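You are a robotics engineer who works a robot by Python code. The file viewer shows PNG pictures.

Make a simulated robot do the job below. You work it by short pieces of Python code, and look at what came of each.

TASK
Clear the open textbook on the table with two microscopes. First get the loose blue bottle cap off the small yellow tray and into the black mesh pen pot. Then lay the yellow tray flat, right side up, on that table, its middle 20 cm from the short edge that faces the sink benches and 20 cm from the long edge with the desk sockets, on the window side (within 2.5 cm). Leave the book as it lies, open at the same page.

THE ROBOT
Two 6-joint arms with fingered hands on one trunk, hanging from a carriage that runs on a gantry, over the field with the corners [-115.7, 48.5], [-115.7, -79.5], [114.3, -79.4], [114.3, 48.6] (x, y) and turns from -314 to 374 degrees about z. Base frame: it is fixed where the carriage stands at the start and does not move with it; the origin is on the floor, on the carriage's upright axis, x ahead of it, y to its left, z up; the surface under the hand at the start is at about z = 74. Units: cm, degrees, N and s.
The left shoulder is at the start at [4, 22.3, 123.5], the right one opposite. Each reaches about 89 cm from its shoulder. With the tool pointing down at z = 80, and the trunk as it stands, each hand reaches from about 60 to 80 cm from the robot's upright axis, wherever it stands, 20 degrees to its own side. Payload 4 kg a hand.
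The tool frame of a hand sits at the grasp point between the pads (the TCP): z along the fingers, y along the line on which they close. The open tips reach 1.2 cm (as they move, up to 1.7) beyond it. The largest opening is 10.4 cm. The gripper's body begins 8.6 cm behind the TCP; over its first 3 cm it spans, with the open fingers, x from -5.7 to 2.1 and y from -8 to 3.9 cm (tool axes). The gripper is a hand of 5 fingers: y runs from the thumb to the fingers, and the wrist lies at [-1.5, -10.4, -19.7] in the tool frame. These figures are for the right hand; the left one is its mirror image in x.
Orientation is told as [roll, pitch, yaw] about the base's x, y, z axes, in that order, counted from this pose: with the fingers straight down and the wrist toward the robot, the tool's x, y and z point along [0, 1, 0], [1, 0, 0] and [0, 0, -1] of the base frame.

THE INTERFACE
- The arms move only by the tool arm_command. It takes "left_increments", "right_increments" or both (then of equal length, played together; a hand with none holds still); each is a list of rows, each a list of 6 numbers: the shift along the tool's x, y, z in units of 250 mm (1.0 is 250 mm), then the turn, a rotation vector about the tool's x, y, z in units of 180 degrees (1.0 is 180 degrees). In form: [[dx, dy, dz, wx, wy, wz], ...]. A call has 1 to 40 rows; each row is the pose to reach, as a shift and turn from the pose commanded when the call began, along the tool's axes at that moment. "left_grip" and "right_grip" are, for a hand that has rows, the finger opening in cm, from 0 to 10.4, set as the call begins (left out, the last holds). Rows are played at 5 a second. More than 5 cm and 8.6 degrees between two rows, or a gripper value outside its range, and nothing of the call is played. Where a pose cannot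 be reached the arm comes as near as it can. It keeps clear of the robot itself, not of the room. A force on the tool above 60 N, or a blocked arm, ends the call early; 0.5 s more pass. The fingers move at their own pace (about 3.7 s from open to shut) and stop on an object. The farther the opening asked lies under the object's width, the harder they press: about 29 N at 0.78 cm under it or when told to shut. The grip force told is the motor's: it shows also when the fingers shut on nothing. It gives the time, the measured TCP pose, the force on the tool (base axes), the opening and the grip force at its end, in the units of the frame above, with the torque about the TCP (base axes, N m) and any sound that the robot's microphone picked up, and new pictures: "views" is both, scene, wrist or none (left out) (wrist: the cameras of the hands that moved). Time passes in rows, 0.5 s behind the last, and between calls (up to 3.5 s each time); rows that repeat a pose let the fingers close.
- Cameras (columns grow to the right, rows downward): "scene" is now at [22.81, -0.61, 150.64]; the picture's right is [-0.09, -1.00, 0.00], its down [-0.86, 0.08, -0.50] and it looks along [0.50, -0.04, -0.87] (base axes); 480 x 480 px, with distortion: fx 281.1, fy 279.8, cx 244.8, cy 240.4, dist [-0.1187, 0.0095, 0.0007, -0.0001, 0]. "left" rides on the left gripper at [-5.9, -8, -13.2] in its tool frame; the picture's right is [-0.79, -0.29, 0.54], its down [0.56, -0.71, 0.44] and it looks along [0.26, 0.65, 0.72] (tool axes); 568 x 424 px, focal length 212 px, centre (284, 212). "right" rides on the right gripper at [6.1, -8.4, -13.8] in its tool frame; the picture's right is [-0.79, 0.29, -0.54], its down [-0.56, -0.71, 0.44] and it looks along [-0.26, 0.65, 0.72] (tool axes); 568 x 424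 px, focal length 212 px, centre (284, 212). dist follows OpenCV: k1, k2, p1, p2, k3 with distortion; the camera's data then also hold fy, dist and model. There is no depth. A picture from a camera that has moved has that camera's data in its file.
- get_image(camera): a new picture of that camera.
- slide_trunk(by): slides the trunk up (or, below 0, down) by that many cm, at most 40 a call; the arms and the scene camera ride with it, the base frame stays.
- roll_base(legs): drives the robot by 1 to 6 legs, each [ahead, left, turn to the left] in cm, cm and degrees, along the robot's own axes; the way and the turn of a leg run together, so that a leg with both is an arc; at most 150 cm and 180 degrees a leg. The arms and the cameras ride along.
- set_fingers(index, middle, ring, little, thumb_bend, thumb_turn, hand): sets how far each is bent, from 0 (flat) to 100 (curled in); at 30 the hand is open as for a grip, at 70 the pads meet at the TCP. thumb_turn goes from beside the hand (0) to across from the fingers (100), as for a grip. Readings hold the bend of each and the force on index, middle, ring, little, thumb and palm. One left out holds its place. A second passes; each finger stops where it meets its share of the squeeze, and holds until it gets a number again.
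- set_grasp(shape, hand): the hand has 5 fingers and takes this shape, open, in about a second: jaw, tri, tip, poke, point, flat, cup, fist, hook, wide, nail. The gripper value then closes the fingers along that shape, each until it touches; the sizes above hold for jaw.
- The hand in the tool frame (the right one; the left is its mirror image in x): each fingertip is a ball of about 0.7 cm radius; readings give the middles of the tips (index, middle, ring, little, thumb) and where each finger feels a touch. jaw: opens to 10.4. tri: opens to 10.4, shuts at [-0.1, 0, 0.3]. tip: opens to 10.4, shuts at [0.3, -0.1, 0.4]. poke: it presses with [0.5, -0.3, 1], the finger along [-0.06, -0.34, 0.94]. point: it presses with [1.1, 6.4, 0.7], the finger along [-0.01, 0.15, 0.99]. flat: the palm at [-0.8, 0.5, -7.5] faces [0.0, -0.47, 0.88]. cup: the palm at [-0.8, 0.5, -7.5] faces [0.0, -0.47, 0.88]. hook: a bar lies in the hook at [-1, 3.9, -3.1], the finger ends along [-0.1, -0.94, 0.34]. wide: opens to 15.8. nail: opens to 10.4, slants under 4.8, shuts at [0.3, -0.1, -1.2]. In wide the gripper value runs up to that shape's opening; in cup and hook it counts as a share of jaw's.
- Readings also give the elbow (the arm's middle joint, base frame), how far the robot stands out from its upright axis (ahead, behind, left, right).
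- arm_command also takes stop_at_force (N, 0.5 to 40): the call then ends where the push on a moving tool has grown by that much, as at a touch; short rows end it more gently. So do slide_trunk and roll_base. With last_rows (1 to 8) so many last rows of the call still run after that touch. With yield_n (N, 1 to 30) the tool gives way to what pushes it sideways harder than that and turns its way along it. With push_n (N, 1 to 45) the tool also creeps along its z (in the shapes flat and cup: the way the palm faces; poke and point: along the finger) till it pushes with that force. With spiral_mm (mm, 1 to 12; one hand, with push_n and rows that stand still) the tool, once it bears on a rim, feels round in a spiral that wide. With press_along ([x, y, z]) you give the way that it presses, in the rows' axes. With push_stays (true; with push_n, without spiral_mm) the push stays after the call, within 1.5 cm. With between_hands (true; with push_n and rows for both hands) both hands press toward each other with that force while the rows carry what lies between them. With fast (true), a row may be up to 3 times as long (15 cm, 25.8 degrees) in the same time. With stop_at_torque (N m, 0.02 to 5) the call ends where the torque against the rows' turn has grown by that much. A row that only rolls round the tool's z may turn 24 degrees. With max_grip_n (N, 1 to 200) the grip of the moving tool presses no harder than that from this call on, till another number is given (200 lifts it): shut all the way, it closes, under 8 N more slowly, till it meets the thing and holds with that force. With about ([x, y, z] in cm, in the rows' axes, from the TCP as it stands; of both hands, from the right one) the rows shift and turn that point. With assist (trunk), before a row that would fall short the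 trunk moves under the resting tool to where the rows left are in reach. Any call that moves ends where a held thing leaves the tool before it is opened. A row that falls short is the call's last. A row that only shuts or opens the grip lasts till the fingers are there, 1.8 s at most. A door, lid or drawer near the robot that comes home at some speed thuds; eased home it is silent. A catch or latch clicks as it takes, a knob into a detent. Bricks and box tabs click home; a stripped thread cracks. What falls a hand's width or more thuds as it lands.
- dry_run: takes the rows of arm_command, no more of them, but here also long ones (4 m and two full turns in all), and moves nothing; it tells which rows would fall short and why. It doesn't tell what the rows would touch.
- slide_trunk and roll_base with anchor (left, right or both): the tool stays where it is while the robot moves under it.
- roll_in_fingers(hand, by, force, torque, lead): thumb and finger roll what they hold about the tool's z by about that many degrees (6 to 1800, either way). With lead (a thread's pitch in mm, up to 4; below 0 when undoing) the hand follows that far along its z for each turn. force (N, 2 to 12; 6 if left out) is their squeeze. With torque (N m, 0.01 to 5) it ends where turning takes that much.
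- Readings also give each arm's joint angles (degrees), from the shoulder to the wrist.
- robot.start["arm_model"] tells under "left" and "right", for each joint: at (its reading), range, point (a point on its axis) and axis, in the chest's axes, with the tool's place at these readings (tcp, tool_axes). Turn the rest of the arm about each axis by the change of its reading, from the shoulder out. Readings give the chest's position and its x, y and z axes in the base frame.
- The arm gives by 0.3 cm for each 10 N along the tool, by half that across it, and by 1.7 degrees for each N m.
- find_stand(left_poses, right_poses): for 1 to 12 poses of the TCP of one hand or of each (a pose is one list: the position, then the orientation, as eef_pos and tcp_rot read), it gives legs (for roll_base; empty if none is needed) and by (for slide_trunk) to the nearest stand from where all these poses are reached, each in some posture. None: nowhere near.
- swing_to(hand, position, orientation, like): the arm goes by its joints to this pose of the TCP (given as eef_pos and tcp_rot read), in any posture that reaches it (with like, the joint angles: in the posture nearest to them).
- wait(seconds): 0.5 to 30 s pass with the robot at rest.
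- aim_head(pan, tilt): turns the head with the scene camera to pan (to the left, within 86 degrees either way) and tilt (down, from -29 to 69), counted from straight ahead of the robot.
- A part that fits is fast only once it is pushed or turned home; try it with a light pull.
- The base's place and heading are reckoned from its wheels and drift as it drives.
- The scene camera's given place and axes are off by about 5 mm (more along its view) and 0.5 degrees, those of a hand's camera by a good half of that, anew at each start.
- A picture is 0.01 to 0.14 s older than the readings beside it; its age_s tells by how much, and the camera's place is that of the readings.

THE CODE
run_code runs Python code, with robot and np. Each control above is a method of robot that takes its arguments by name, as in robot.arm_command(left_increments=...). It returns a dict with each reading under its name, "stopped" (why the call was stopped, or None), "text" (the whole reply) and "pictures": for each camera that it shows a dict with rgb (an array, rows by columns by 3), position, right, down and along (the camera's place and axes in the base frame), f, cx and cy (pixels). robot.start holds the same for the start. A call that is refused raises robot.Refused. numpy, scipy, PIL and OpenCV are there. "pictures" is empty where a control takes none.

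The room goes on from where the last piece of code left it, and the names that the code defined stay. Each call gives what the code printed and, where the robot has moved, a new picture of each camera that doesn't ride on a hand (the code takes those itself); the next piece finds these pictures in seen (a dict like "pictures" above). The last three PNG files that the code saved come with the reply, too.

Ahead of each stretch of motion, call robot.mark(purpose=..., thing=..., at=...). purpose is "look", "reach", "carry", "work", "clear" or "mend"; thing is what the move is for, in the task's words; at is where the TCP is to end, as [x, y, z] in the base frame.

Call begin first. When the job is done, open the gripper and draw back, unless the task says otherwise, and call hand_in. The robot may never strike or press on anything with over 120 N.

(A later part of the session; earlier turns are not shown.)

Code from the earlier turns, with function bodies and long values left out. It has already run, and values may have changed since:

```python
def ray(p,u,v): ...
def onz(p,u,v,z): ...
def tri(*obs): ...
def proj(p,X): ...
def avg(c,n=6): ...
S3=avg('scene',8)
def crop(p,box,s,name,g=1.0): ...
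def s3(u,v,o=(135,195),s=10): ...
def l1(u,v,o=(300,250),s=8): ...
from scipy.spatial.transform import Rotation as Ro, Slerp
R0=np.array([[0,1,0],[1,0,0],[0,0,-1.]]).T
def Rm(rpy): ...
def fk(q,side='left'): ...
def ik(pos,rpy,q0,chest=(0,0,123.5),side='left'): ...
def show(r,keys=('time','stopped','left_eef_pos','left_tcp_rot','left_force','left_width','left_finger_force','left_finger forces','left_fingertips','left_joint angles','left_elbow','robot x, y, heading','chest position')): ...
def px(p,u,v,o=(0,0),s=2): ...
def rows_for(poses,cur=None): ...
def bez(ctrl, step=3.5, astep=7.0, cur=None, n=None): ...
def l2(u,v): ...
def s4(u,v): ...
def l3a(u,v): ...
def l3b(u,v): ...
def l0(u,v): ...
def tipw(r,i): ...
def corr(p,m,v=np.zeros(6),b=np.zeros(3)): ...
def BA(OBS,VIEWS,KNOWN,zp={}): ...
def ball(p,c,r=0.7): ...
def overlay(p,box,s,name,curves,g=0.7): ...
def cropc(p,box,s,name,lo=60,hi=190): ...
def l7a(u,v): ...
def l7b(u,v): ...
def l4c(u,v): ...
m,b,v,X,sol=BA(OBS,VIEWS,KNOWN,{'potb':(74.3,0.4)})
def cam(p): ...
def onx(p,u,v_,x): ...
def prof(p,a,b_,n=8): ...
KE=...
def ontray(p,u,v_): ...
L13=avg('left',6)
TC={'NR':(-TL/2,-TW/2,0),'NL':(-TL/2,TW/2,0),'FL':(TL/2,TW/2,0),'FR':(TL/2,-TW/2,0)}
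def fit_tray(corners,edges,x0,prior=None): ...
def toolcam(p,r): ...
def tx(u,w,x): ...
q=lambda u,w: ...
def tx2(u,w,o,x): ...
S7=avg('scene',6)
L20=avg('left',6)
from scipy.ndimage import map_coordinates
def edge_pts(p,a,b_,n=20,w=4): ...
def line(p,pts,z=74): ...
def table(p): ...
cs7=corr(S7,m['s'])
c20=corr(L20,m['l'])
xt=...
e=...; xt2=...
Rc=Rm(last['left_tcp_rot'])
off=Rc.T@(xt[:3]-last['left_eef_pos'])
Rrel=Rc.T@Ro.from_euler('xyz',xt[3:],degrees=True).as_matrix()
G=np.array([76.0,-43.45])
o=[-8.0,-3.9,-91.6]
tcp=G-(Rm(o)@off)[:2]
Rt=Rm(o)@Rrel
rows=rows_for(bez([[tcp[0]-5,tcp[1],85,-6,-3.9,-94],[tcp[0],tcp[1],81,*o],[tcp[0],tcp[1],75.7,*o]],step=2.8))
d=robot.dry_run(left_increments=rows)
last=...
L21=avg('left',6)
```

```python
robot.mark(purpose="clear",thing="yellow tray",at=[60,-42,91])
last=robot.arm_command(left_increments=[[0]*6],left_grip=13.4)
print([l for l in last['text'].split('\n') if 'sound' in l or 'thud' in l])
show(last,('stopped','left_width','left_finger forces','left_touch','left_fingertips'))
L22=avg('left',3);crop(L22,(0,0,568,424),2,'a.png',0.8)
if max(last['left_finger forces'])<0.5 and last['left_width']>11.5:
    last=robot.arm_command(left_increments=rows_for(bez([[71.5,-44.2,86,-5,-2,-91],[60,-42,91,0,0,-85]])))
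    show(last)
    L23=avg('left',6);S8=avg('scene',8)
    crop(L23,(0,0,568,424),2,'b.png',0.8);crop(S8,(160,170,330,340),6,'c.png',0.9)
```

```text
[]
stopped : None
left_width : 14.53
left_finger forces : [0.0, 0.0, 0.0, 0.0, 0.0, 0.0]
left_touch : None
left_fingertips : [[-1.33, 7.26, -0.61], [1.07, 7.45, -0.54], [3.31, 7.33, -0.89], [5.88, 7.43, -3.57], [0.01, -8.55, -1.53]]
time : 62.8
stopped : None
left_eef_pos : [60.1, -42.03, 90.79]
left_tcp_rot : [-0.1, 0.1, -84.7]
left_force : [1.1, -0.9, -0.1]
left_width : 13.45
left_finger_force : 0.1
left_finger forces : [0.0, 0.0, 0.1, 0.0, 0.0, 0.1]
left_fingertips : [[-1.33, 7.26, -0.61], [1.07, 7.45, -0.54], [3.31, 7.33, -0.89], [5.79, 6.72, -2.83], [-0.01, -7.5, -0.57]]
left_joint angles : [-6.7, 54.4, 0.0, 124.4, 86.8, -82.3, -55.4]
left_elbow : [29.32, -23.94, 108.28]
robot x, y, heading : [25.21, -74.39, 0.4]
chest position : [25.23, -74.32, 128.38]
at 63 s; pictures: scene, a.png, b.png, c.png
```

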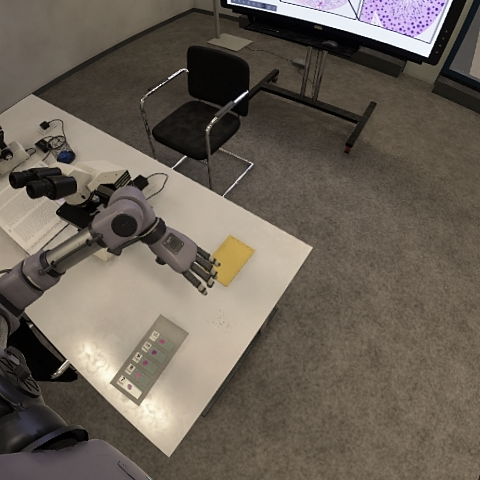

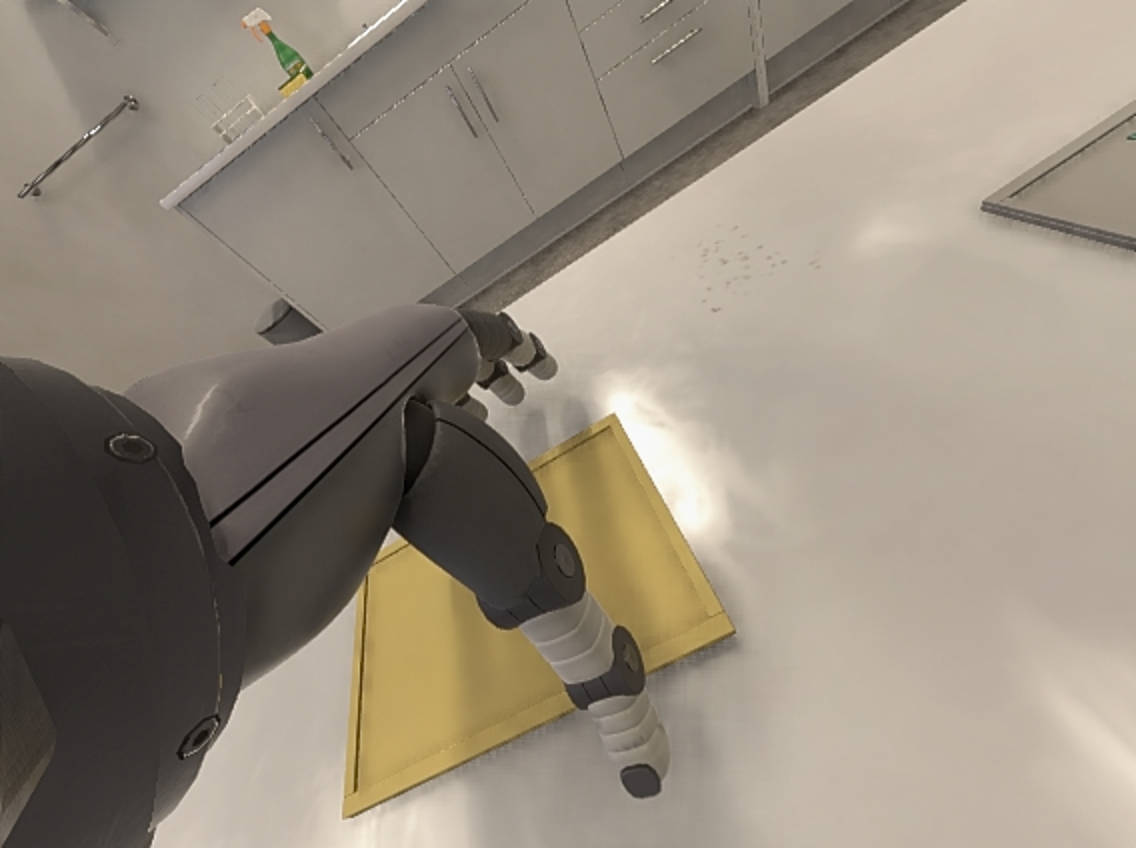

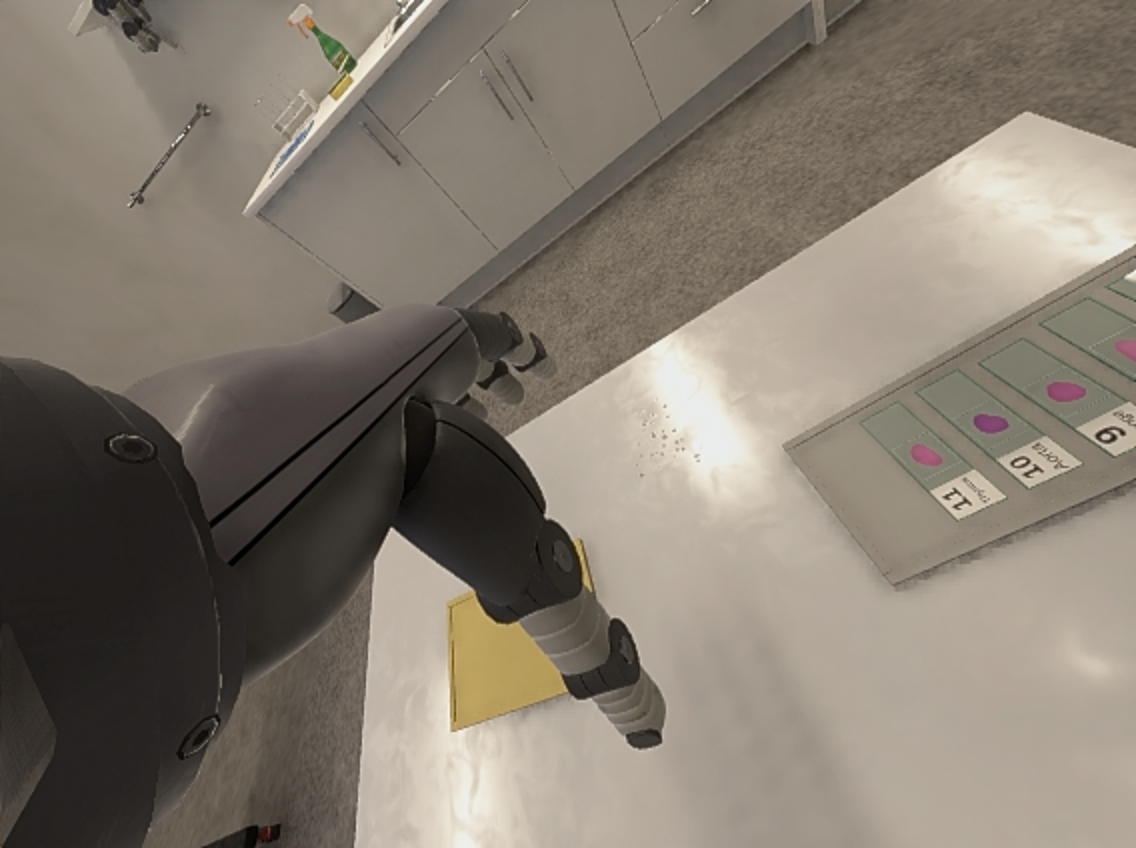

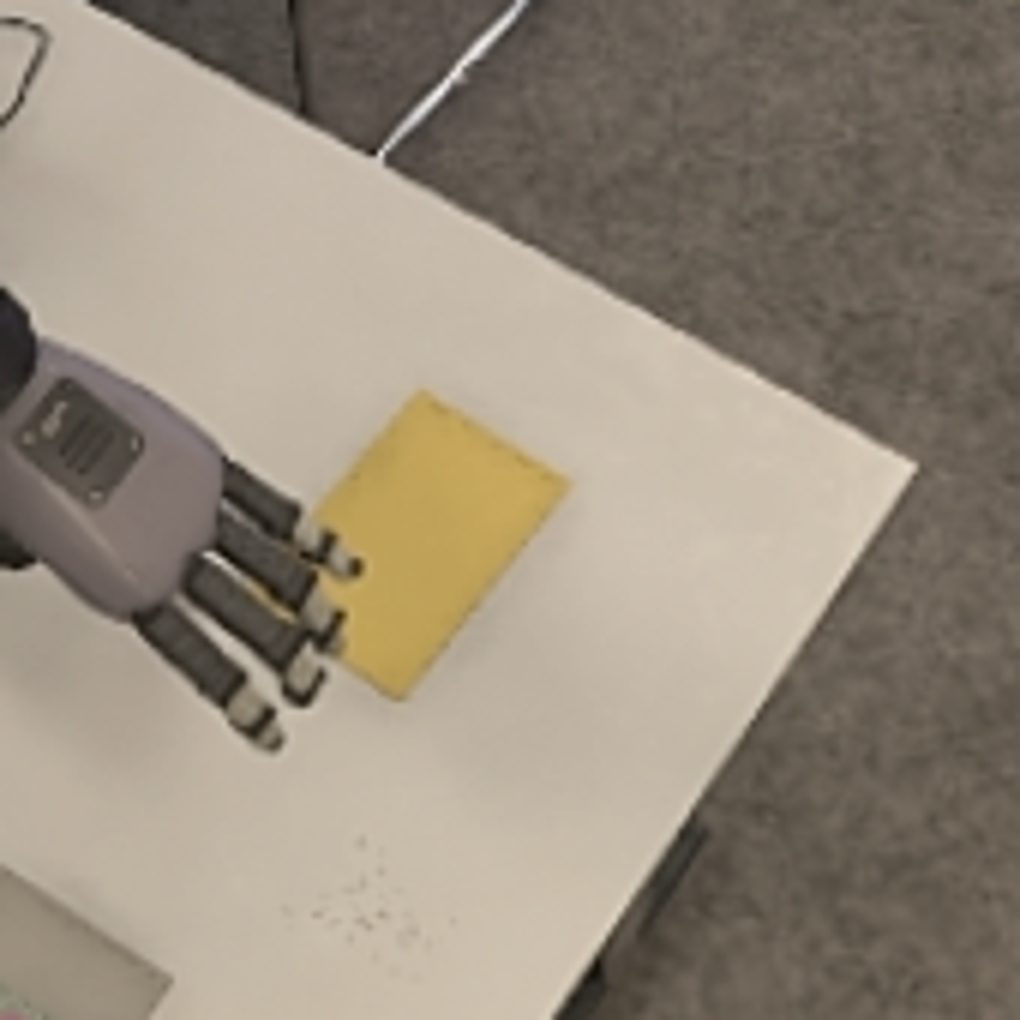

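```python
cs8=corr(S8,m['s']);c23=corr(L23,m['l'])
C,uf,us=table(cs8)
mid=(onz(*px(cs8,421,388,(160,170),6),74.4)+onz(*px(cs8,400,702,(160,170),6),74.3))[:2]/2
print('scene: from short edge',(mid-C)@uf,'from long edge',(mid-C)@us)
mid2=(onz(*px(c23,452,731),74.4)+onz(*px(c23,582,539),74.4))/2
print('hand camera',mid2,'long edge',onz(*px(c23,364,700),74),'short edge',onz(*px(c23,520,428),74))
print('pot',onz(*px(cs8,132,314),74.3),'book NR',onz(cs8,32,257,74.3),'before',onz(corr(S3,m['s']),249,322.5,74.3))
crop(S8,(0,100,170,270),6,'a.png',0.8)
```

```text
(array([ 96.02, -35.83]), array([ 0., -1.]), np.float64(0.04332094986954444)) (array([ 56.66, -63.49]), array([-1., -0.]), np.float64(0.025480857231052027))
scene: from short edge 20.41764575629056 from long edge 19.771314605172375
hand camera [ 76.26 -43.38  74.4 ] long edge [ 96.27 -43.5   74.  ] short edge [ 72.59 -63.78  74.  ]
pot [75.11 45.05 74.3 ] book NR [37.26 13.34 74.3 ] before [37.35 13.21 74.3 ]
at 63 s; pictures: a.png
```

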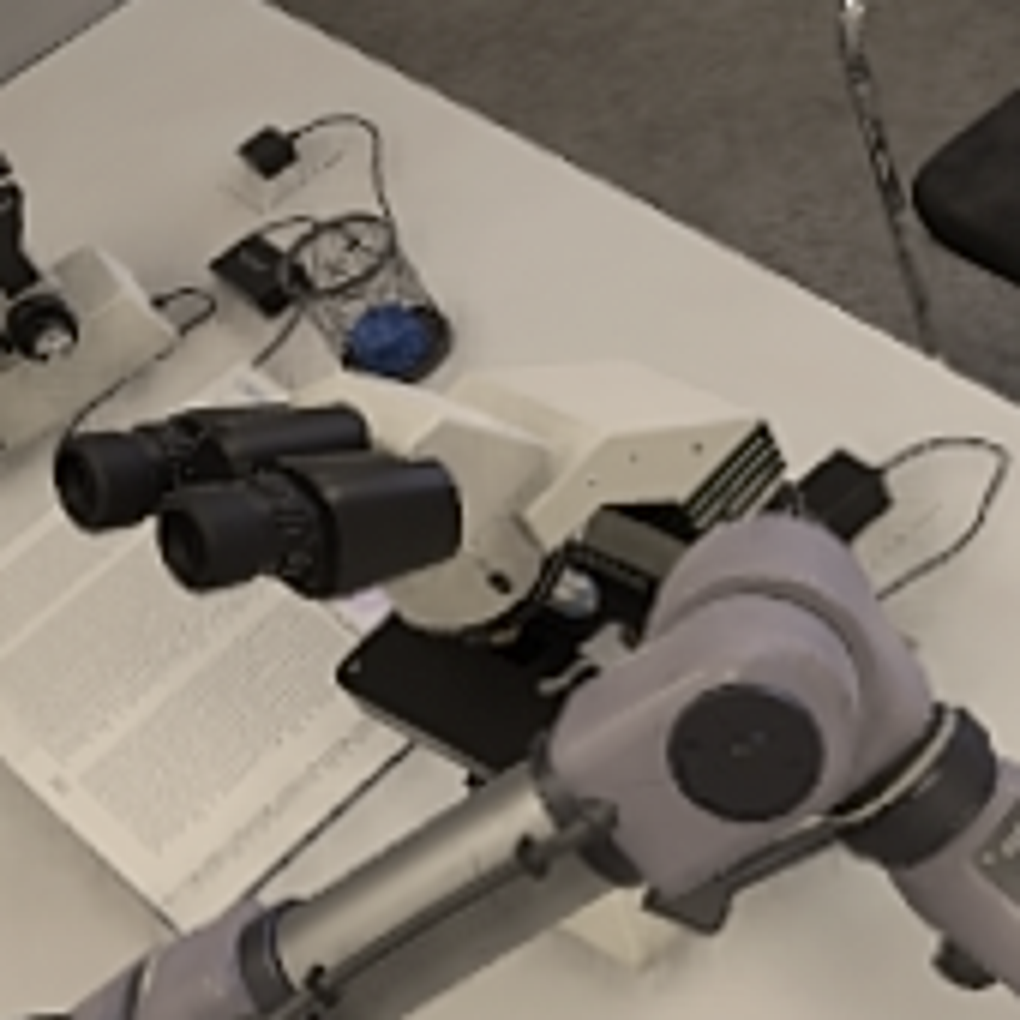

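Request:
hand_in()

```text
Handed in.
```

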